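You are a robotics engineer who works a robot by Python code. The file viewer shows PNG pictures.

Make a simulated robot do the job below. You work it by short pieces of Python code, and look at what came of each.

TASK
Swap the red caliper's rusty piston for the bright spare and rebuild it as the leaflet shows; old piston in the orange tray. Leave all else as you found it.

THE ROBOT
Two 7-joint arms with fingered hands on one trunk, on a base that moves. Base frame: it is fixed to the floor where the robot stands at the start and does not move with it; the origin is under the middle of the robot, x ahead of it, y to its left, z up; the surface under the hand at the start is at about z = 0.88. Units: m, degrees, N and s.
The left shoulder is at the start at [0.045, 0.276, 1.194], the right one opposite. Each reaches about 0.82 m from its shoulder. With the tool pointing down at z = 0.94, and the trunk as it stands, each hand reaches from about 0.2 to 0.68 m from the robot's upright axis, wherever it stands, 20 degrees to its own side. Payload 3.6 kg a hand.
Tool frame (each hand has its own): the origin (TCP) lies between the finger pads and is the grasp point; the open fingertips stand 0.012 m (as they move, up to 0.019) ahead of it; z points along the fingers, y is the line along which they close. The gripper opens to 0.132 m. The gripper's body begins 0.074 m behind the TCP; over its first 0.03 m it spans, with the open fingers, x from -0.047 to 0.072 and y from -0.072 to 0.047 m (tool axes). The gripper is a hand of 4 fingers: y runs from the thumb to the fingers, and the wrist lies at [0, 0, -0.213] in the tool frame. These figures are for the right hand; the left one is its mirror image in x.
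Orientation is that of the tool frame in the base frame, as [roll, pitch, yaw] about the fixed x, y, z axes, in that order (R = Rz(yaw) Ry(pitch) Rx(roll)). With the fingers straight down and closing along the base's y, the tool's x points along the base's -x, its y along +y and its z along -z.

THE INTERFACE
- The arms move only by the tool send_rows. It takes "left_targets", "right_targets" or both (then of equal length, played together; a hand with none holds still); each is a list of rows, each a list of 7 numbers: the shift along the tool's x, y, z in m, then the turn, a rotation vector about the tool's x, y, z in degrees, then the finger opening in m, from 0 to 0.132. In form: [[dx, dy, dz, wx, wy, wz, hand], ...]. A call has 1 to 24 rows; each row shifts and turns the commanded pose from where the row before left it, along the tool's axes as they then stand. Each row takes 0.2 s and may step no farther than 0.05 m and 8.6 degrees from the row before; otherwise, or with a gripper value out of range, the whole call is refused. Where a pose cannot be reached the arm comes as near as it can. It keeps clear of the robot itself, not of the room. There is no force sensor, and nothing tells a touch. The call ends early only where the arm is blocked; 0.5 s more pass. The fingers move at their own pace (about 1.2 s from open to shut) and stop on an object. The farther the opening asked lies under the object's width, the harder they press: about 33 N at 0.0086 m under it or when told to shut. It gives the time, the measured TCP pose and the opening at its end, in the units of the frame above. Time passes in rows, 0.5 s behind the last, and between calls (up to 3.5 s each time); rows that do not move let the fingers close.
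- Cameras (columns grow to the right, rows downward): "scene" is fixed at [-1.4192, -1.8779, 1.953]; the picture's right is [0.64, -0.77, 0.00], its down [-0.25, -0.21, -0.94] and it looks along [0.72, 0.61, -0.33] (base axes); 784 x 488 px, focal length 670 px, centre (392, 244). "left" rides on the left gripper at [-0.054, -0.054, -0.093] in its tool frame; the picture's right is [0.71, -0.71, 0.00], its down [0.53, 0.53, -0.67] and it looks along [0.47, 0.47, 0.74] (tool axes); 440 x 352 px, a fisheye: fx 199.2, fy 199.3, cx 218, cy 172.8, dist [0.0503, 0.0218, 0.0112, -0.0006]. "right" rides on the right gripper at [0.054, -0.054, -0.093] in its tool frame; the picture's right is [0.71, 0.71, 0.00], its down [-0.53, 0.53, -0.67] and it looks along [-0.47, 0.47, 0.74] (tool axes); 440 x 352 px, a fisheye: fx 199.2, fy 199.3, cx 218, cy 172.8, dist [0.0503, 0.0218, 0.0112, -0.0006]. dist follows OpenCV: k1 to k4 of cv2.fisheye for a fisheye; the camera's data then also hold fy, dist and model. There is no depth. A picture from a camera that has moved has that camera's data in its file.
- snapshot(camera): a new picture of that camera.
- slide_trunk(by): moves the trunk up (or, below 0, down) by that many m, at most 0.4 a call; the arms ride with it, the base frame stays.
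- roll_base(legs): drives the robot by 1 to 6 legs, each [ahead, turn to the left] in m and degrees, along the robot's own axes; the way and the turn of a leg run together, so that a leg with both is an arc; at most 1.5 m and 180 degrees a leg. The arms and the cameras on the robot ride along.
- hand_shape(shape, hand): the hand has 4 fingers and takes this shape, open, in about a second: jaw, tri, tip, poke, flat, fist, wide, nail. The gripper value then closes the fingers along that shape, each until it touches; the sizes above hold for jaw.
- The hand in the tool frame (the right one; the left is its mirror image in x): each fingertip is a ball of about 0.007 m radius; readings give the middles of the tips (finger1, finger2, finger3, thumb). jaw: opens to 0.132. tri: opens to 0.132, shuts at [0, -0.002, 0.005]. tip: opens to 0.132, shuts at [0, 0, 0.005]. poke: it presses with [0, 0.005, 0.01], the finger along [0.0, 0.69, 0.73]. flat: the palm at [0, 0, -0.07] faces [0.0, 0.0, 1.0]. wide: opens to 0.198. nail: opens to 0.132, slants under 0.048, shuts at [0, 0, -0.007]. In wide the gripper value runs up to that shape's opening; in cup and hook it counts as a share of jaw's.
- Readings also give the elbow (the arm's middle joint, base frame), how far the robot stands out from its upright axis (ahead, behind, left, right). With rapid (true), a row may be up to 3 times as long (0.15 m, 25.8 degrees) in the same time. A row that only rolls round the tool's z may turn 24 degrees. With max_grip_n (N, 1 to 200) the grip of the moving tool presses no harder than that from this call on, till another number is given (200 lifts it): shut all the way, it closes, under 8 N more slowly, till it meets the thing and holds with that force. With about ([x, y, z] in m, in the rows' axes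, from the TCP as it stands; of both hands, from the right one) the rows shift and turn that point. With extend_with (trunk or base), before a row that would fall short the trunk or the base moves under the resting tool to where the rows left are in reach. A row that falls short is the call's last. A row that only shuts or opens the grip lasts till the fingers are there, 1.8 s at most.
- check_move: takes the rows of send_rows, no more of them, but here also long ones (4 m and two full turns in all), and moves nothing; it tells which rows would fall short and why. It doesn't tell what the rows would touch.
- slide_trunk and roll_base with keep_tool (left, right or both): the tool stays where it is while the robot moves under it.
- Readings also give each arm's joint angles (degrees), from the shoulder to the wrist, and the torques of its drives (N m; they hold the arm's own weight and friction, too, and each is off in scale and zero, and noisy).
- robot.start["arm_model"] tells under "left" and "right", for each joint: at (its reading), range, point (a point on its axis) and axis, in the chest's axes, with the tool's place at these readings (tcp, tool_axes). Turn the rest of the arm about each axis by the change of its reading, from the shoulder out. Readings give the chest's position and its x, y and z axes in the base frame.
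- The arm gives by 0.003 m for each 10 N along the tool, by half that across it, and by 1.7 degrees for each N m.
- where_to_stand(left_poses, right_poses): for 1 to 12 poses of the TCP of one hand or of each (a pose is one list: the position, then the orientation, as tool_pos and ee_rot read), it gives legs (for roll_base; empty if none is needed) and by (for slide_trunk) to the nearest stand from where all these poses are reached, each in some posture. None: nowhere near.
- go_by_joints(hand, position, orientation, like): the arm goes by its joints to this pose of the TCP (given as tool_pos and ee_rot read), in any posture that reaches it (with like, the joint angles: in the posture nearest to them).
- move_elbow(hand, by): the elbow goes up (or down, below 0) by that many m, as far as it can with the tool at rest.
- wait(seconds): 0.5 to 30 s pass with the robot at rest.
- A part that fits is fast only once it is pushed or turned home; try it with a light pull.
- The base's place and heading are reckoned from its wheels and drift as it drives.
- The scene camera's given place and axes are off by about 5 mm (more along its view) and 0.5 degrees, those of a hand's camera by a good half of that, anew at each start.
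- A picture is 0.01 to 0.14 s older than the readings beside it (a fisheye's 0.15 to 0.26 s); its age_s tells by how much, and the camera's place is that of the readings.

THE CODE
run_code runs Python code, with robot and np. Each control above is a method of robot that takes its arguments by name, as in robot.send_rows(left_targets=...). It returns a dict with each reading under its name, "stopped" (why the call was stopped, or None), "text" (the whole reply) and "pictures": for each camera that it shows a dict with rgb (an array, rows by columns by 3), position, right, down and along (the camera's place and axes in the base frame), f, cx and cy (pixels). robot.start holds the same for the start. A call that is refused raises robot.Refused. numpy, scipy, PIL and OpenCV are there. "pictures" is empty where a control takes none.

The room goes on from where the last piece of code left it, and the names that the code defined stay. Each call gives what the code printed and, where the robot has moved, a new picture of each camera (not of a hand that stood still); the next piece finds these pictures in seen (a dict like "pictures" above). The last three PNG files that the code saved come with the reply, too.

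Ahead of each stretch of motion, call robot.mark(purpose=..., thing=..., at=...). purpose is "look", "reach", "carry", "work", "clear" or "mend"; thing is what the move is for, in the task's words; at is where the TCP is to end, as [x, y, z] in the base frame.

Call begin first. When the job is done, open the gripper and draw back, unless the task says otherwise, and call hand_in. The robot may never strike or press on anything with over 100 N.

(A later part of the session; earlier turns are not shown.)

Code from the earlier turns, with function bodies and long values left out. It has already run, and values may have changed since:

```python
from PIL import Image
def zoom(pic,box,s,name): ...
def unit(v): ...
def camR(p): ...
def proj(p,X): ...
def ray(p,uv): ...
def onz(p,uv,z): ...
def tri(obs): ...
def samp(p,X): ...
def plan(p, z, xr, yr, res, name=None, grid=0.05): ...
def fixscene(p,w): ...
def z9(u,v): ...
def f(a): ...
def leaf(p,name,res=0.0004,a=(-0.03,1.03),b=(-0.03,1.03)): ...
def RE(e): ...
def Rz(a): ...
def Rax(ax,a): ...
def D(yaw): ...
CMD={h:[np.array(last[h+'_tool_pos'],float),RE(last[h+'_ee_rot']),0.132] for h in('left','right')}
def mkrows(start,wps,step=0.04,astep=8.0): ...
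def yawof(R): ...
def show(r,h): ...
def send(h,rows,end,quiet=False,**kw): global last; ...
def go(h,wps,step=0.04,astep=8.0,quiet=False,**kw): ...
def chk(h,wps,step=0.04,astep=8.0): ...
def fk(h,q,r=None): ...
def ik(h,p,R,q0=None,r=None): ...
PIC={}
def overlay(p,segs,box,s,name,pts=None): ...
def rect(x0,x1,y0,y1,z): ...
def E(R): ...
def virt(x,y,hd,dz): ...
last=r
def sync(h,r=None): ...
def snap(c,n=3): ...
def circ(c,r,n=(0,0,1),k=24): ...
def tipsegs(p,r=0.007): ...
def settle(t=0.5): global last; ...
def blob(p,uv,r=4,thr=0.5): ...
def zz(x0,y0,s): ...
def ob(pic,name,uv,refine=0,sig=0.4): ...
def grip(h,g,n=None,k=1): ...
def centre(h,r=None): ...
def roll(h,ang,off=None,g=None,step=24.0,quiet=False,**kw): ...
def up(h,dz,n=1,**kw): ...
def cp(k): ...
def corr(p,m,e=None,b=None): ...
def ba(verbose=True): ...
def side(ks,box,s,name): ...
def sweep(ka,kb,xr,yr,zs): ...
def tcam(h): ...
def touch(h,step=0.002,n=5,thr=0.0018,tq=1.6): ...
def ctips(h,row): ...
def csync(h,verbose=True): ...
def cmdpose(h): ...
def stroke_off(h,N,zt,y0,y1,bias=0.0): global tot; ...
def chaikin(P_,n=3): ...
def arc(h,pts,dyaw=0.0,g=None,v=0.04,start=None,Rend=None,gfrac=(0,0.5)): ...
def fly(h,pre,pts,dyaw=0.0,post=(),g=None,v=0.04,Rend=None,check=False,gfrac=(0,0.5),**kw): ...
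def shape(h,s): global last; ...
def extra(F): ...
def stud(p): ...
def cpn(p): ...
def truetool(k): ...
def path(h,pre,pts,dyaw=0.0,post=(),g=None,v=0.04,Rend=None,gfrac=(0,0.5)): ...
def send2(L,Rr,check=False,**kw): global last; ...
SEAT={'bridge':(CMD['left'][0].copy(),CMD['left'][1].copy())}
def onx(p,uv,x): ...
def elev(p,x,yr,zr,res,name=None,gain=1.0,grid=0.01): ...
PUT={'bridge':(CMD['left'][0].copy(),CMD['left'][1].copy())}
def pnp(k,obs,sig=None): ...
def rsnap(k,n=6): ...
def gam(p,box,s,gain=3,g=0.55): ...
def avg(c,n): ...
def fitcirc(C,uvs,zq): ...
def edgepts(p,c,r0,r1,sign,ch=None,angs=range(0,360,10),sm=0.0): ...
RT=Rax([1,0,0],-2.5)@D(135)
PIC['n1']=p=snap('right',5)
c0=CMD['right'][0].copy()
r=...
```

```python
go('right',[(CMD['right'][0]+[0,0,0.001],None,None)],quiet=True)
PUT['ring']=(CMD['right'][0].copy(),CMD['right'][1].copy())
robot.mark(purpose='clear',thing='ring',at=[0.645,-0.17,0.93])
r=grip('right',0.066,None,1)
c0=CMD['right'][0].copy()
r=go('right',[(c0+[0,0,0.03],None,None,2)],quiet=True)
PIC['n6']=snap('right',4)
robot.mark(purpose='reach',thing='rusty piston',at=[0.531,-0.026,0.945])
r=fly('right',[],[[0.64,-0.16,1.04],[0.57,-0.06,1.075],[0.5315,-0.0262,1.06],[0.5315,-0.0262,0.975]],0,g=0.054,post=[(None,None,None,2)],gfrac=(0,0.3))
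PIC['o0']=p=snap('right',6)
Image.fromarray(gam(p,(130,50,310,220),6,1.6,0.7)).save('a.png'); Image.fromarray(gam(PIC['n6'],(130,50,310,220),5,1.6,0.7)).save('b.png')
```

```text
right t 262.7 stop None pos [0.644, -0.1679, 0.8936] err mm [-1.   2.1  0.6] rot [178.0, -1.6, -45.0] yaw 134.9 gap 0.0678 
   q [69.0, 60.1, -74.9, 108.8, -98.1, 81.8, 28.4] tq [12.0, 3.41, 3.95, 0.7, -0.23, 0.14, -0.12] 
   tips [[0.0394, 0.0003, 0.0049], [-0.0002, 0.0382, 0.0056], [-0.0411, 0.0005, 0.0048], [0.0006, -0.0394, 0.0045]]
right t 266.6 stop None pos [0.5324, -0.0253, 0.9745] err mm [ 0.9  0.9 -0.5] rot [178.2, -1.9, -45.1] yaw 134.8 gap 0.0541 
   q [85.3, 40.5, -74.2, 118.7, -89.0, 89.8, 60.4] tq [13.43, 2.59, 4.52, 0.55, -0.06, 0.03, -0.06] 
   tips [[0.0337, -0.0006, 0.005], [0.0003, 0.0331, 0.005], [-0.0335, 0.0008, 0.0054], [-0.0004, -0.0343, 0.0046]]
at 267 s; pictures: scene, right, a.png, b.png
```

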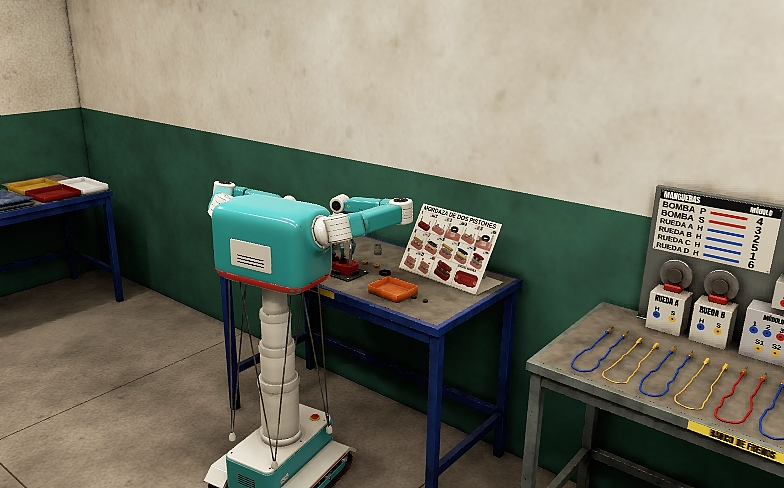

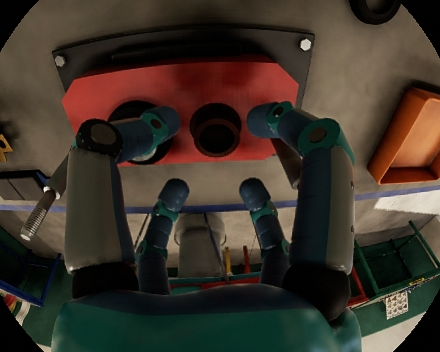

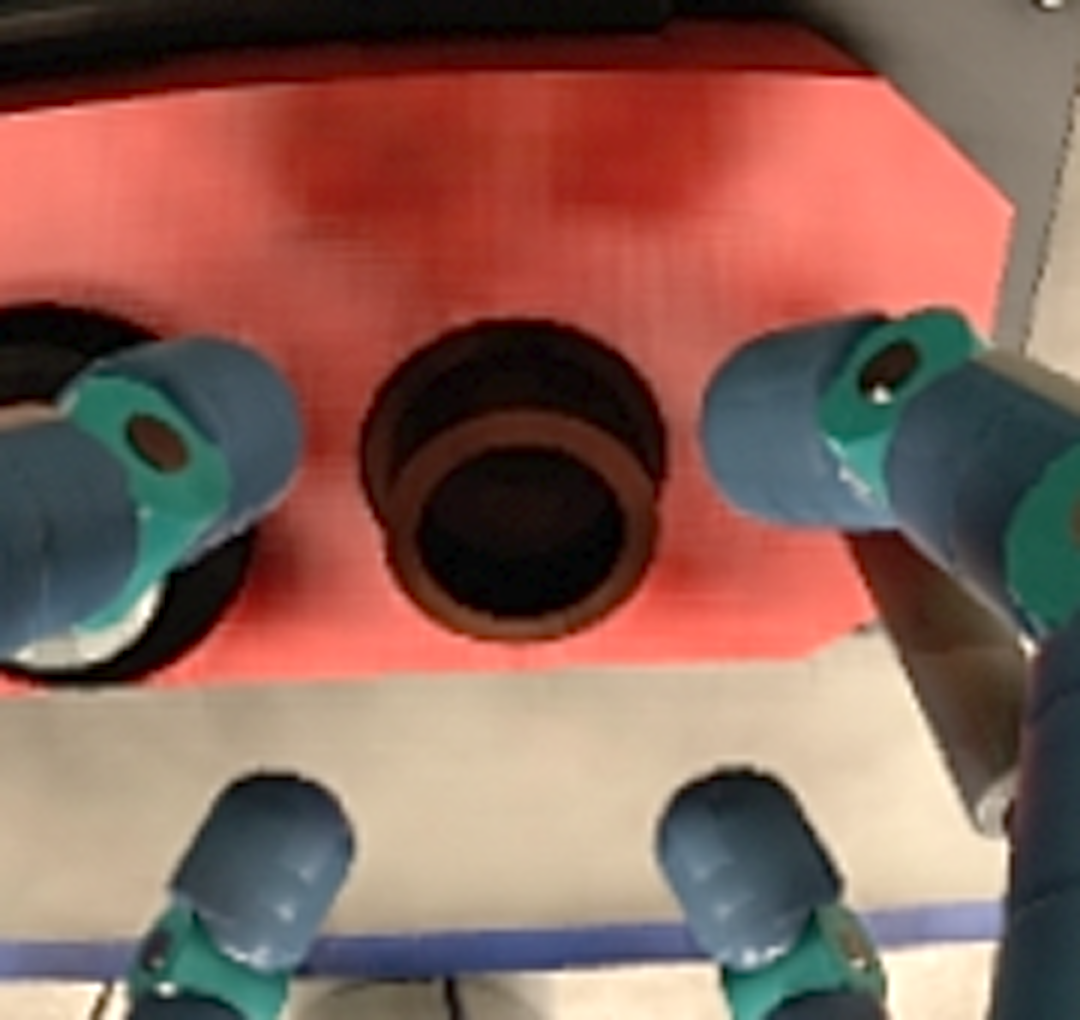

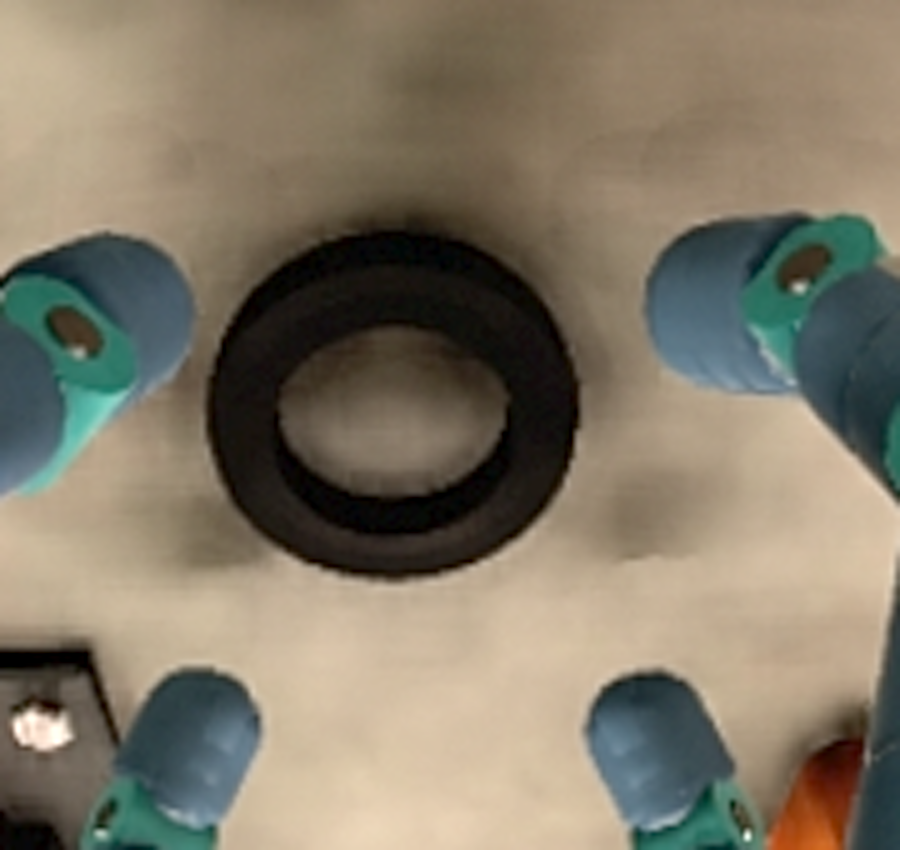

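```python
tp,tR=pnp('o0',[('bBR',blob(p,(306,45),5),0.3),('bBL',blob(p,(59,61),4),0.4)])
z=zz(130,50,6); C=cp('o0')
eo=edgepts(p,z(521,526),19,27,1,[1,0,0],range(20,161,10)); eb=edgepts(p,z(514,455),21,30,1,[1,0,0],range(180,361,10))
print('rim',fitcirc(C,eo,0.946),'bore',fitcirc(C,eb,0.930))
r=go('right',[([0.531,-0.0264,0.955],None,None,2),([0.531,-0.0264,0.9455],None,None,2)])
r=grip('right',0.0,30,2)
SEAT['piston']=(CMD['right'][0].copy(),CMD['right'][1].copy())
PIC['o1']=snap('right',5)
robot.mark(purpose='work',thing='rusty piston',at=[0.531,-0.026,1.0])
r=go('right',[(CMD['right'][0]+[0,0,0.005],None,None,3),(None,None,None)])
PIC['o2']=snap('right',5)
Image.fromarray(np.hstack([gam(PIC[k],(140,80,290,230),4.5,2,0.7) for k in('o1','o2')])).save('a.png')
```

```text
o0 true tool [ 0.5324 -0.0254  0.9745] yaw 134.92 z [-0.     -0.0446 -0.999 ] cmd [ 0.5315 -0.0262  0.975 ] res [ 0.2  0.7 -0.7 -0.5]
rim (array([ 0.531 , -0.0285]), 0.0159) bore (array([ 0.5317, -0.0283]), 0.0194)
right t 267.9 stop None pos [0.5309, -0.0266, 0.9446] err mm [-0.1 -0.2 -0.9] rot [178.2, -1.9, -45.1] yaw 134.8 gap 0.0541 
   q [82.4, 39.5, -76.8, 118.7, -93.2, 87.9, 60.7] tq [14.24, 2.56, 4.06, 1.16, -0.02, 0.07, -0.07] 
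   tips [[0.0337, -0.0006, 0.005], [0.0003, 0.0331, 0.005], [-0.0335, 0.0008, 0.0054], [-0.0004, -0.0343, 0.0046]]
right t 270.2 stop None pos [0.5311, -0.0265, 0.9443] err mm [ 0.1 -0.1 -1.2] rot [178.2, -1.9, -45.1] yaw 134.8 gap 0.0266 
   q [82.4, 39.5, -76.8, 118.7, -93.3, 87.9, 60.7] tq [14.52, 1.9, 4.92, 0.82, 0.29, 0.16, 0.0] 
   tips [[0.0207, -0.0004, 0.004], [-0.0002, 0.0195, 0.0039], [-0.0181, 0.0, 0.0044], [-0.0007, -0.0188, 0.0052]]
right t 271.2 stop None pos [0.5317, -0.0274, 0.9507] err mm [ 0.7 -1.   0.2] rot [178.2, -1.9, -45.1] yaw 134.8 gap 0.0266 
   q [82.7, 39.6, -76.8, 118.7, -93.0, 87.8, 60.7] tq [13.58, 2.04, 5.51, 0.58, 0.11, 0.17, -0.07] 
   tips [[0.0207, -0.0004, 0.004], [-0.0002, 0.0195, 0.0039], [-0.0181, 0.0, 0.0044], [-0.0007, -0.0188, 0.0052]]
at 271 s; pictures: scene, right, a.png
```

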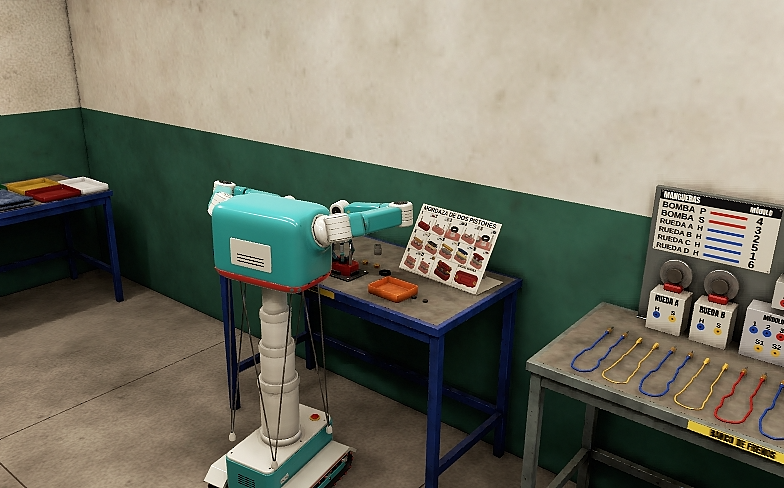

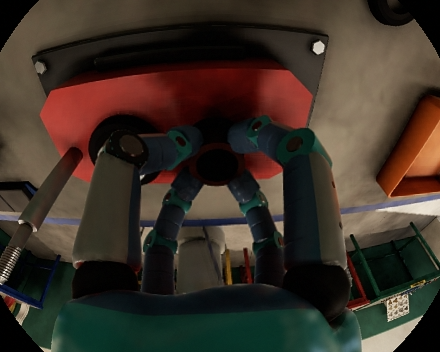

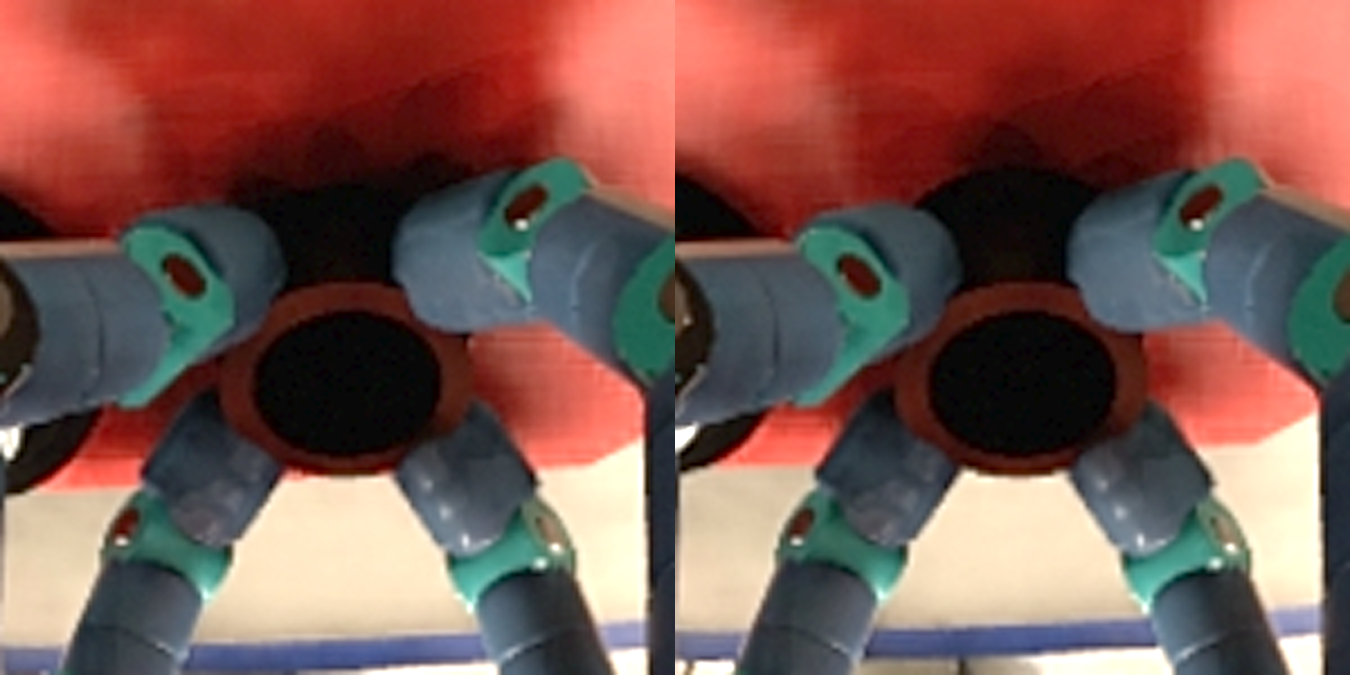

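```python
c0=CMD['right'][0].copy()
r=go('right',[(c0+[0,0,0.03],None,None,5),(c0+[0,0,0.055],None,None,2),(None,None,None)])
PIC['o3']=p=snap('right',6)
Image.fromarray(gam(p,(130,40,310,220),6,2.5,0.6)).save('a.png')
plan(cpn(p),0.915,(0.40,0.65),(-0.45,-0.15),0.0003,'b.png',0.02); plan(cp('r0'),0.915,(0.40,0.65),(-0.50,-0.15),0.0003,'c.png',0.02);
```

```text
right t 273.6 stop None pos [0.5312, -0.0266, 1.0053] err mm [ 0.2 -0.2 -0.2] rot [178.2, -1.9, -45.1] yaw 134.8 gap 0.0266 
   q [87.7, 41.5, -71.7, 119.0, -85.2, 91.7, 60.4] tq [13.34, 2.17, 4.81, 0.38, -0.14, 0.01, -0.05] 
   tips [[0.0207, -0.0004, 0.004], [-0.0002, 0.0195, 0.0039], [-0.0181, 0.0, 0.0044], [0.0005, -0.0175, 0.0046]]
at 274 s; pictures: scene, right, a.png, b.png, c.png
```

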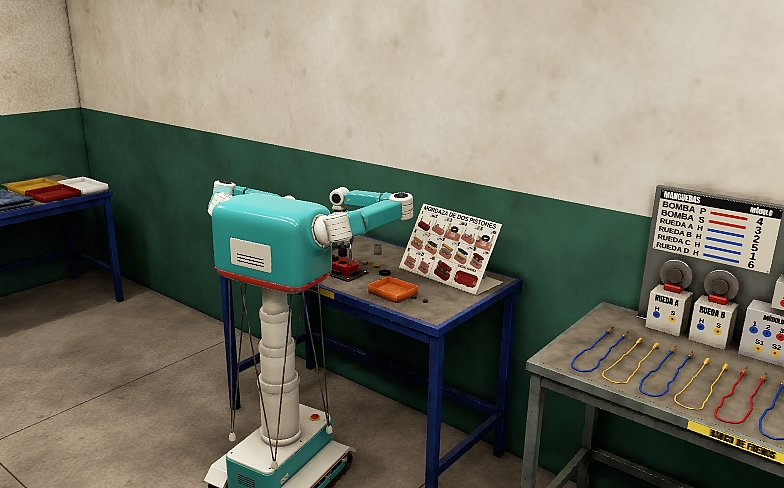

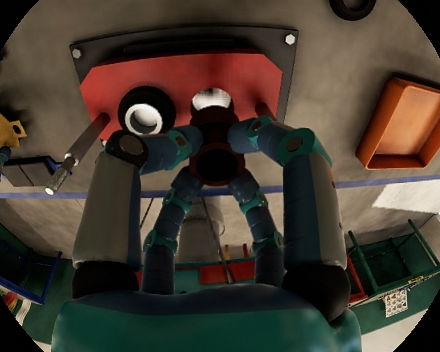

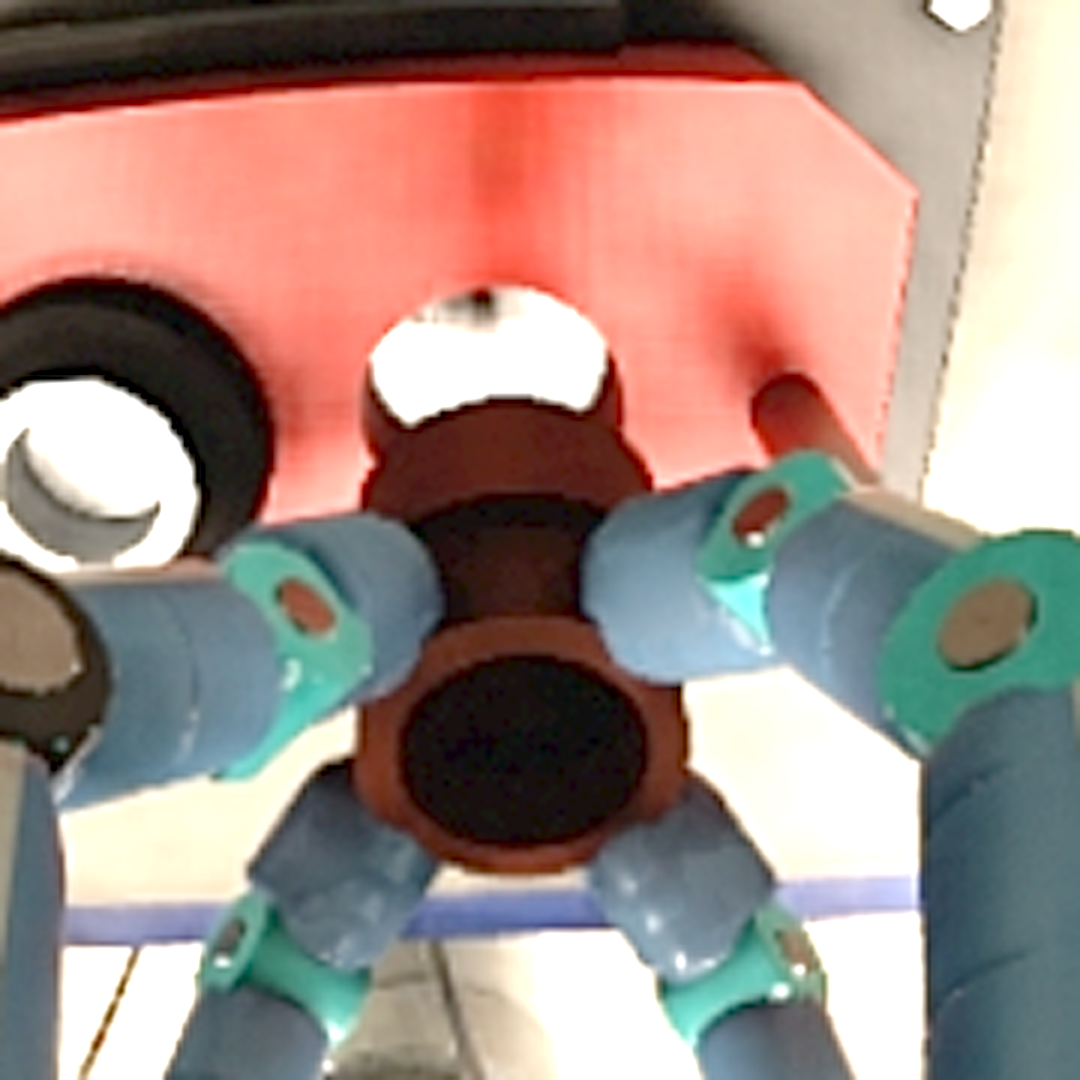

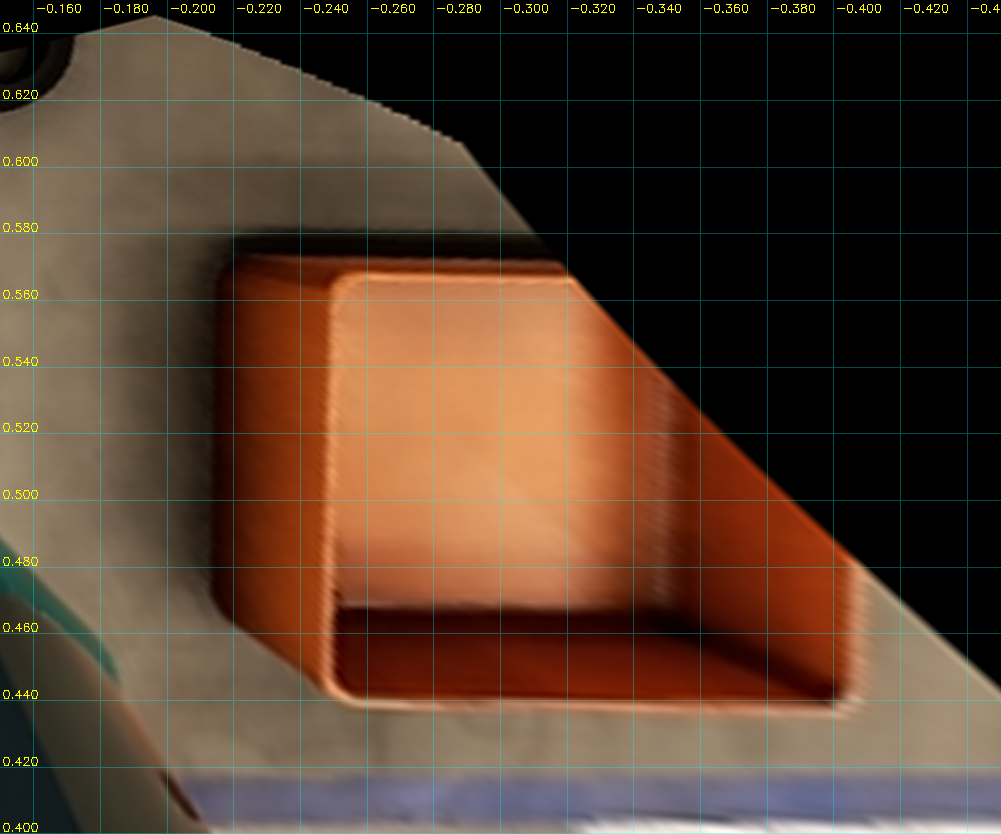

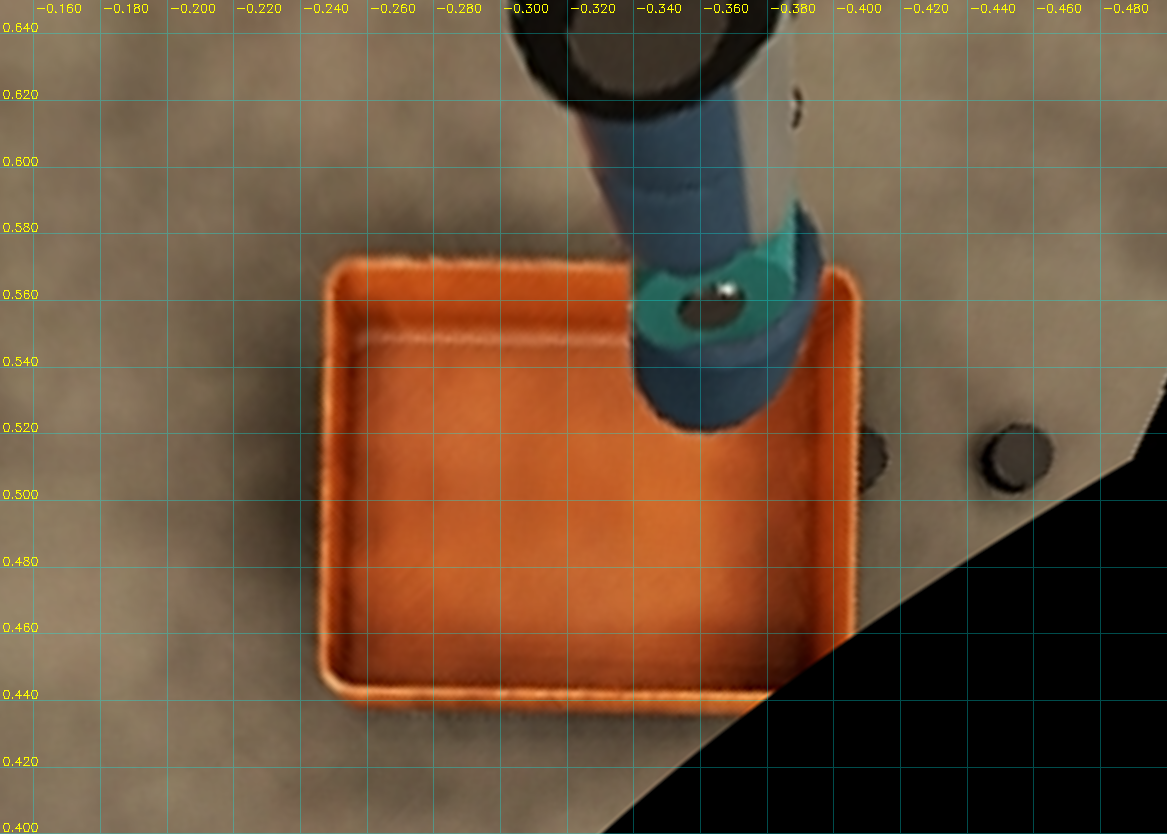

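```python
zoom(PIC['o3'],(180,75,245,140),14,'a.png')
pts=[[0.531,-0.026,1.10],[0.53,-0.14,1.10],[0.52,-0.327,1.04],[0.52,-0.327,0.945]]
w=arc('right',pts,0,None,0.04); print(np.round([x[0] for x in w],3))
fly('right',[],pts,0,post=[([0.52,-0.327,0.933],None,None,2)],check=True)
```

```text
[[ 0.531 -0.026  1.023]
 [ 0.531 -0.026  1.044]
 [ 0.531 -0.03   1.07 ]
 [ 0.531 -0.046  1.092]
 [ 0.531 -0.077  1.1  ]
 [ 0.53  -0.111  1.098]
 [ 0.529 -0.146  1.093]
 [ 0.528 -0.181  1.085]
 [ 0.526 -0.216  1.076]
 [ 0.524 -0.249  1.065]
 [ 0.523 -0.28   1.051]
 [ 0.521 -0.307  1.033]
 [ 0.52  -0.322  1.009]
 [ 0.52  -0.327  0.984]
 [ 0.52  -0.327  0.962]
 [ 0.52  -0.327  0.945]]
18 every row is in reach
right fingertips at the last pose, as now bent (base frame): [[0.534, -0.342, 0.93], [0.506, -0.342, 0.93], [0.508, -0.315, 0.929], [0.532, -0.316, 0.928]]
at 274 s; pictures: scene, a.png
```

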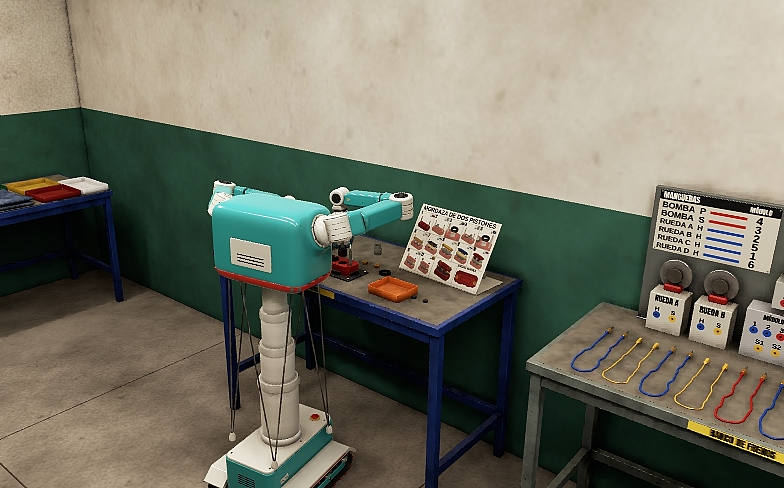

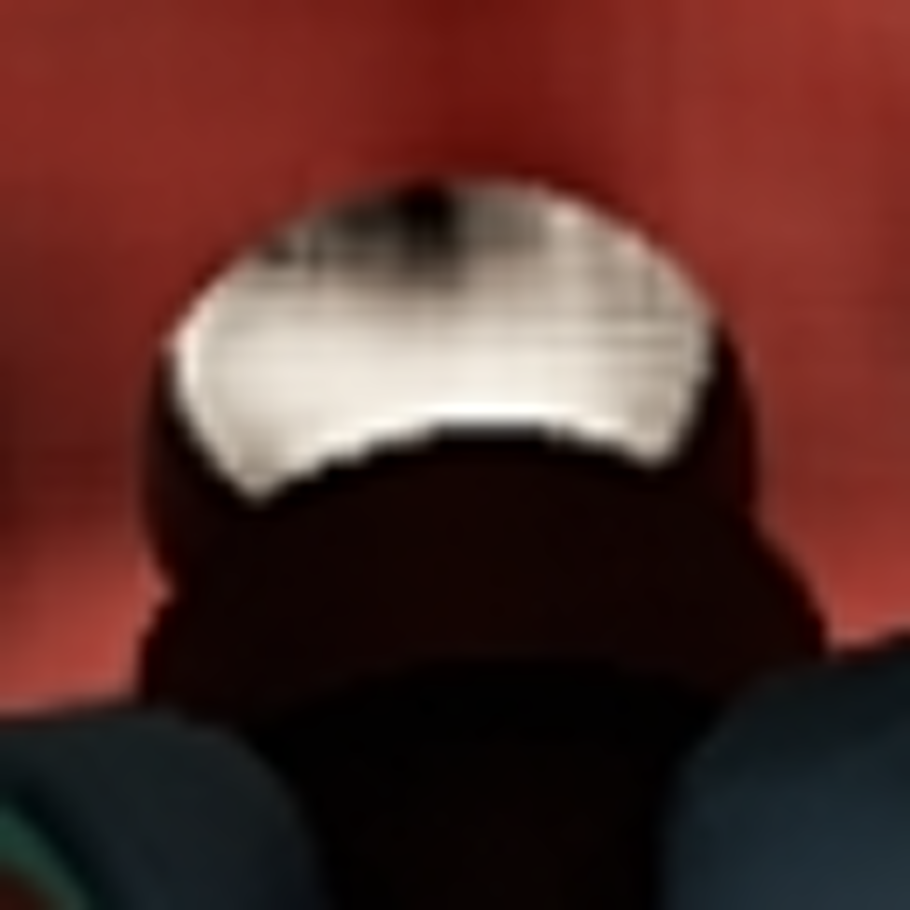

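```python
robot.mark(purpose='carry',thing='rusty piston',at=[0.52,-0.327,0.928])
r=fly('right',[],pts,0,post=[([0.52,-0.327,0.933],None,None,2)])
t=touch('right',0.002,5,thr=0.0018,tq=1.5)
PIC['o4']=p=snap('right',3)
```

```text
right t 277.7 stop None pos [0.5185, -0.3282, 0.9328] err mm [-1.5 -1.2 -0.2] rot [178.2, -1.9, -45.1] yaw 134.8 gap 0.0266 
   q [54.6, 101.7, -67.0, 140.1, -93.5, 72.3, 19.3] tq [7.09, 5.94, 3.72, 0.53, 0.1, 0.1, -0.05] 
   tips [[0.0207, -0.0004, 0.004], [-0.0002, 0.0195, 0.0039], [-0.0181, 0.0, 0.0044], [0.0005, -0.0175, 0.0046]]
cmd 0.9310 [0.5209, -0.3273, 0.9317] de 0.9 dtq [ 0.3  0.3  0.3 -0.3  0.   0.1 -0. ]
cmd 0.9290 [0.5205, -0.326, 0.9298] de 1.0 dtq [-0.5 -0.6  0.4 -0.2 -0.2 -0.   0. ]
cmd 0.9270 [0.5214, -0.3276, 0.9295] de 2.7 dtq [-1.  -1.7 -0.6 -0.1 -0.2 -0.3 -0. ]
at 280 s; pictures: scene, right
```

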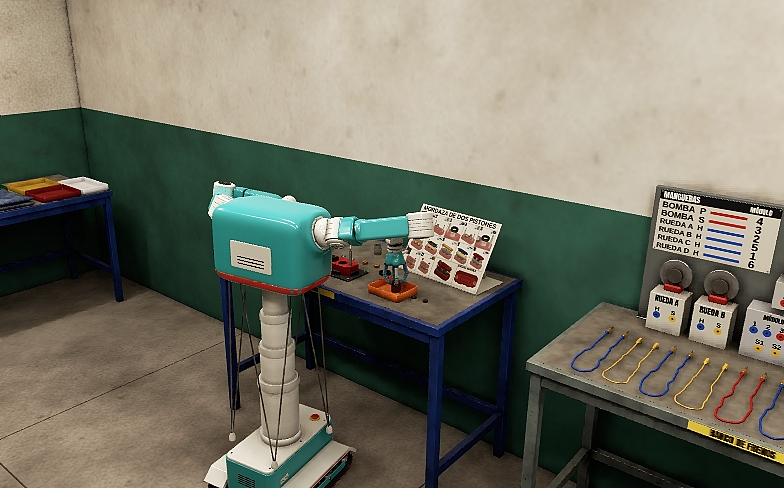

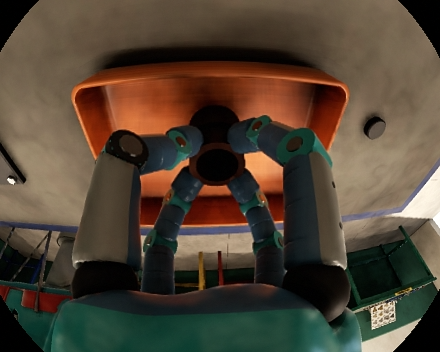

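```python
go('right',[(CMD['right'][0]+[0,0,0.002],None,None)],quiet=True)
robot.mark(purpose='clear',thing='rusty piston',at=[0.52,-0.327,0.97])
r=grip('right',0.056,None,1)
r=go('right',[(CMD['right'][0]+[0,0,0.035],None,None,2)],quiet=True)
PIC['o5']=snap('right',2)
SP=np.array([0.8111,0.0141])
for ty in(0,-3,-5,-8):
    Rs=Rax([0,1,0],ty)@Rax([1,0,0],-2.5)@D(135); print(ty,Rs[:,2].round(3))
    fly('right',[],[[0.55,-0.28,1.05],[0.78,-0.03,1.04],[0.811,0.016,0.99],[0.811,0.016,0.96]],0,post=[([0.811,0.016,0.925],None,None)],Rend=Rs,check=True)
```

```text
right t 281.8 stop None pos [0.5203, -0.3272, 0.9296] err mm [ 0.3 -0.2  0.6] rot [178.2, -1.9, -45.1] yaw 134.8 gap 0.056 
   q [54.0, 101.1, -67.2, 140.0, -94.4, 72.0, 19.8] tq [5.64, 4.56, 3.03, 0.2, -0.05, 0.06, -0.12] 
   tips [[0.0342, -0.0003, 0.0055], [0.0, 0.0345, 0.0049], [-0.0336, -0.0001, 0.0046], [0.0001, -0.0348, 0.0054]]
0 [ 0.    -0.044 -0.999]
19 right hand would fall short: row 17 (row 17: the arm is stretched; short by 0.018 m and 0.0 degrees; the last pose is in reach with the trunk moved by -0.1 m; with extend_with the robot looks for a place from which the rows are in reach)
right fingertips at the last pose, as now bent (base frame): [[0.836, -0.009, 0.922], [0.787, -0.009, 0.922], [0.787, 0.04, 0.919], [0.836, 0.04, 0.919]]
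-3 [ 0.052 -0.044 -0.998]
19 every row is in reach
right fingertips at the last pose, as now bent (base frame): [[0.837, -0.009, 0.923], [0.787, -0.009, 0.92], [0.788, 0.04, 0.918], [0.837, 0.04, 0.921]]
-5 [ 0.087 -0.044 -0.995]
19 every row is in reach
right fingertips at the last pose, as now bent (base frame): [[0.836, -0.009, 0.924], [0.787, -0.009, 0.919], [0.788, 0.04, 0.917], [0.836, 0.041, 0.922]]
-8 [ 0.139 -0.044 -0.989]
19 every row is in reach
right fingertips at the last pose, as now bent (base frame): [[0.836, -0.009, 0.925], [0.787, -0.009, 0.918], [0.788, 0.04, 0.916], [0.837, 0.04, 0.922]]
at 283 s; pictures: scene, right
```

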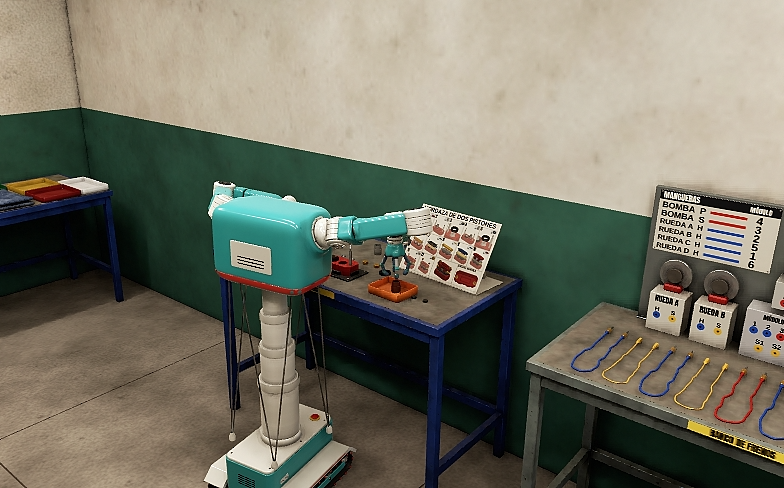

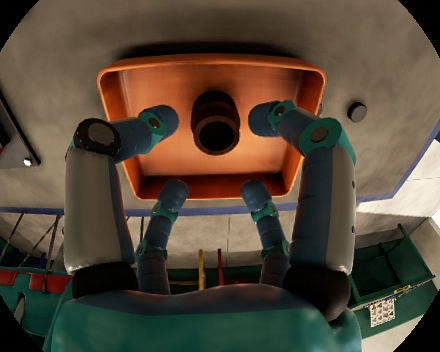

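```python
RS=Rax([0,1,0],-5)@Rax([1,0,0],-2.5)@D(135)
robot.mark(purpose='reach',thing='bright spare piston',at=[0.811,0.016,0.925])
r=fly('right',[],[[0.55,-0.28,1.05],[0.78,-0.03,1.04],[0.811,0.016,0.99],[0.811,0.016,0.955]],0,post=[(None,None,None,2)],Rend=RS)
PIC['p0']=p=snap('right',6); zoom(p,(150,70,290,210),7,'a.png')
```

```text
right t 286.8 stop None pos [0.812, 0.0163, 0.9556] err mm [1.  0.3 0.6] rot [-178.3, -5.1, -45.1] yaw 135.1 gap 0.0565 
   q [89.4, 13.1, -71.5, 29.9, -97.8, 86.4, -0.7] tq [18.83, 3.94, 1.82, 1.1, -0.07, 0.02, -0.04] 
   tips [[0.0342, -0.0003, 0.0055], [0.0, 0.0345, 0.0049], [-0.0336, -0.0001, 0.0046], [0.0001, -0.0348, 0.0054]]
at 287 s; pictures: scene, right, a.png
```

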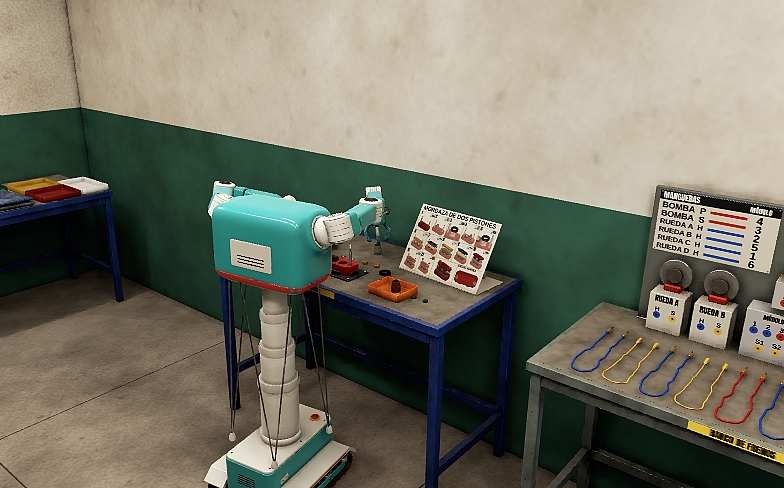

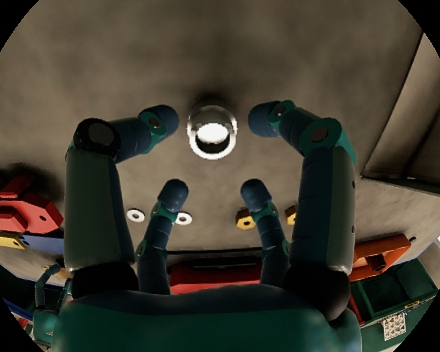

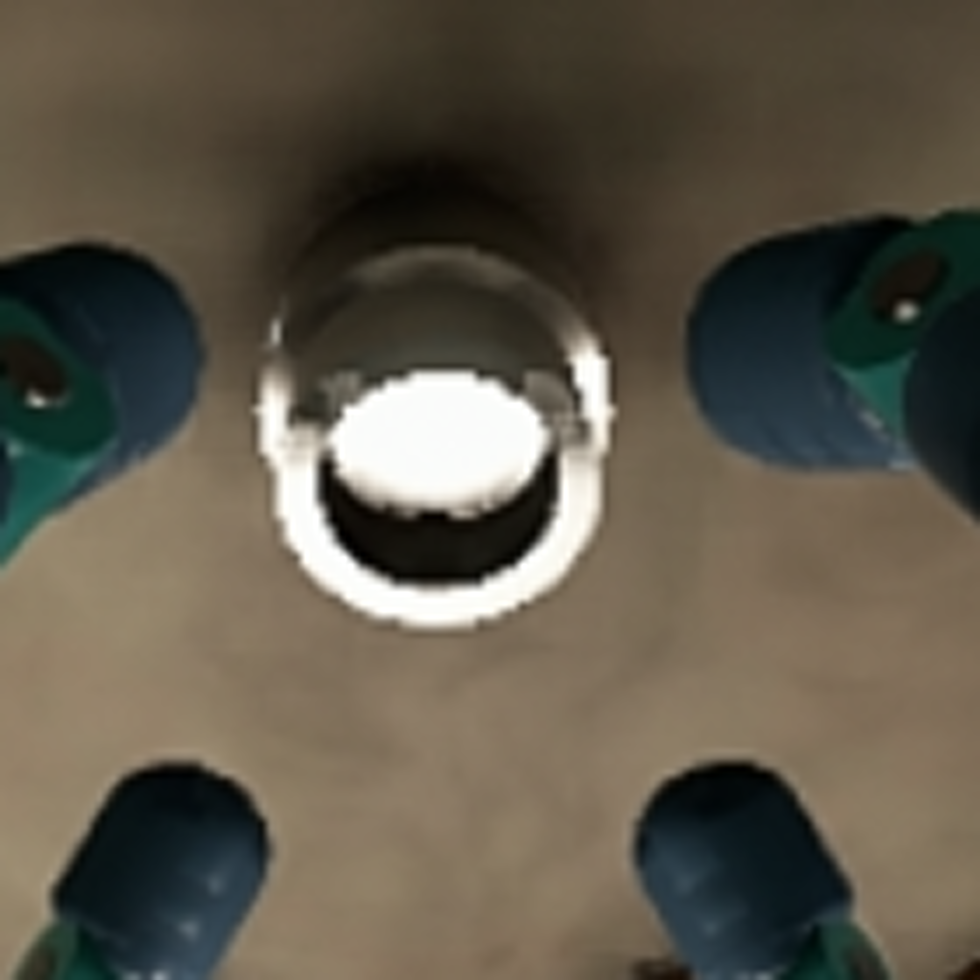

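```python
z=zz(150,70,7); C=cpn(p)
print([fitcirc(C,[z(*u) for u in((320,478),(560,478),(440,370),(440,583))],q) for q in(0.924,0.926,0.928)])
s=onz(C,z(440,477),0.9262); tp=C['position']-camR(C).T@camR(tcam('right'))@tcam('right')['position']; print(s,tp,CMD['right'][0])
RS=Rax([0,1,0],-5)@Rax([1,0,0],-4.5)@D(135)
ball=np.r_[s[:2],0.9207]-(tp-CMD['right'][0])*[0.7,0.7,0]
tcp=ball-RS[:,2]*0.005; print(tcp)
r=go('right',[(tcp+[0,0,0.012],RS,None,2),(tcp,None,None,2)])
r=grip('right',0.0,25,2)
PIC['p1']=snap('right',4)
robot.mark(purpose='carry',thing='bright spare piston',at=[0.531,-0.028,0.946])
r=go('right',[(tcp+[0,0,0.02],None,None,2),(None,None,None)])
PIC['p2']=snap('right',4); side(['p1','p2'],(150,90,290,220),5,'a.png')
```

```text
[(array([0.8115, 0.0165]), 0.012), (array([0.8126, 0.0165]), 0.0118), (array([0.8136, 0.0165]), 0.0117)]
[0.81310178 0.01650492 0.9262    ] [0.81181525 0.01685466 0.95598058] [0.811 0.016 0.955]
[0.81209668 0.01629896 0.92566562]
right t 287.9 stop None pos [0.8136, 0.0157, 0.9261] err mm [ 1.5 -0.6  0.4] rot [-179.4, -6.8, -45.1] yaw 135.0 gap 0.0565 
   q [88.1, 8.8, -73.2, 23.1, -99.1, 84.0, -3.2] tq [18.27, 3.23, 1.55, 0.18, -0.06, -0.1, -0.12] 
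   tips [[0.0342, -0.0003, 0.0055], [0.0, 0.0345, 0.0049], [-0.0336, -0.0001, 0.0046], [0.0001, -0.0348, 0.0054]]
right t 289.8 stop None pos [0.8136, 0.0158, 0.9259] err mm [ 1.5 -0.5  0.2] rot [-179.4, -6.7, -45.1] yaw 135.0 gap 0.0281 
   q [88.1, 8.8, -73.2, 23.1, -99.0, 84.0, -3.2] tq [18.21, 3.27, 1.06, 0.08, -0.17, -0.07, -0.08] 
   tips [[0.0192, 0.0001, 0.0044], [0.0, 0.02, 0.0048], [-0.0195, 0.0001, 0.0051], [-0.0005, -0.0183, 0.0051]]
right t 290.9 stop None pos [0.8127, 0.0169, 0.9459] err mm [0.6 0.6 0.2] rot [-179.4, -6.7, -45.1] yaw 135.0 gap 0.0282 
   q [89.5, 10.3, -72.8, 25.4, -98.5, 85.9, -2.3] tq [20.38, 4.33, 2.36, 0.92, -0.23, 0.02, -0.01] 
   tips [[0.0192, 0.0001, 0.0044], [0.0, 0.02, 0.0048], [-0.0195, 0.0001, 0.0051], [-0.0001, -0.0191, 0.0039]]
at 291 s; pictures: scene, right, a.png
```

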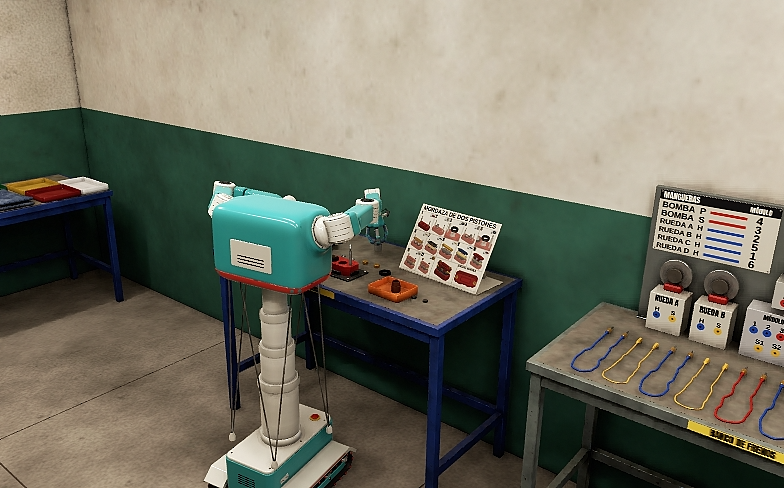

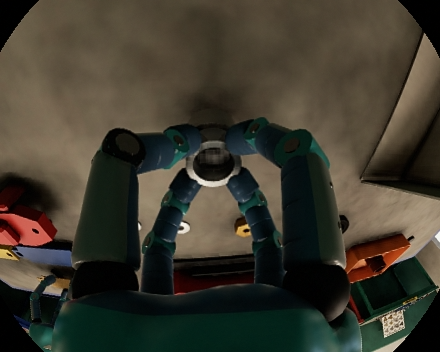

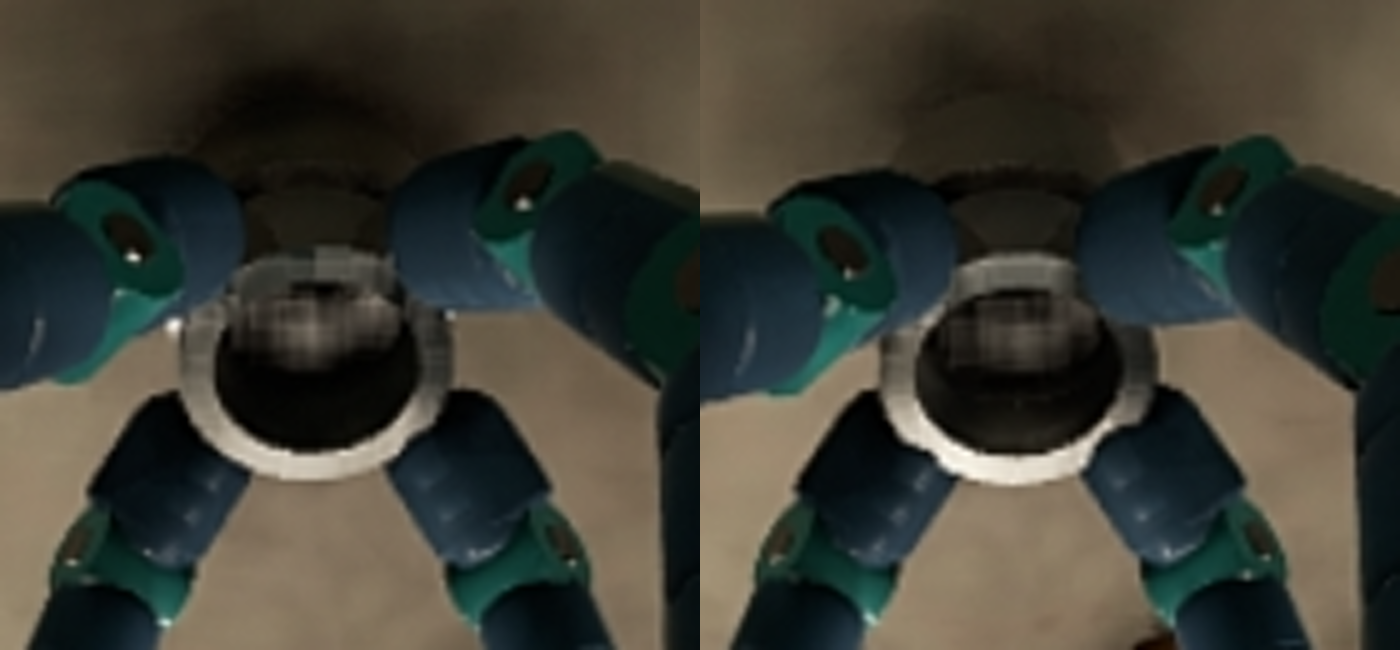

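```python
r=fly('right',[],[[0.80,0.012,1.04],[0.62,-0.022,1.07],[0.531,-0.0278,1.065],[0.531,-0.0278,0.987]],0,post=[(None,None,None,3)],v=0.035)
PIC['p3']=p=snap('right',8); Image.fromarray(gam(p,(165,85,265,200),10,1.5,0.7)).save('a.png')
```

```text
right t 295.1 stop None pos [0.5301, -0.0279, 0.9883] err mm [-0.9 -0.1  1.3] rot [-179.6, -6.7, -45.0] yaw 135.0 gap 0.0282 
   q [88.1, 39.7, -73.1, 121.7, -90.2, 94.0, 65.0] tq [14.37, 3.01, 4.92, 0.5, -0.01, 0.11, -0.1] 
   tips [[0.0192, 0.0001, 0.0044], [-0.0004, 0.0196, 0.0039], [-0.0195, 0.0001, 0.0051], [-0.0001, -0.0191, 0.0039]]
at 295 s; pictures: scene, right, a.png
```

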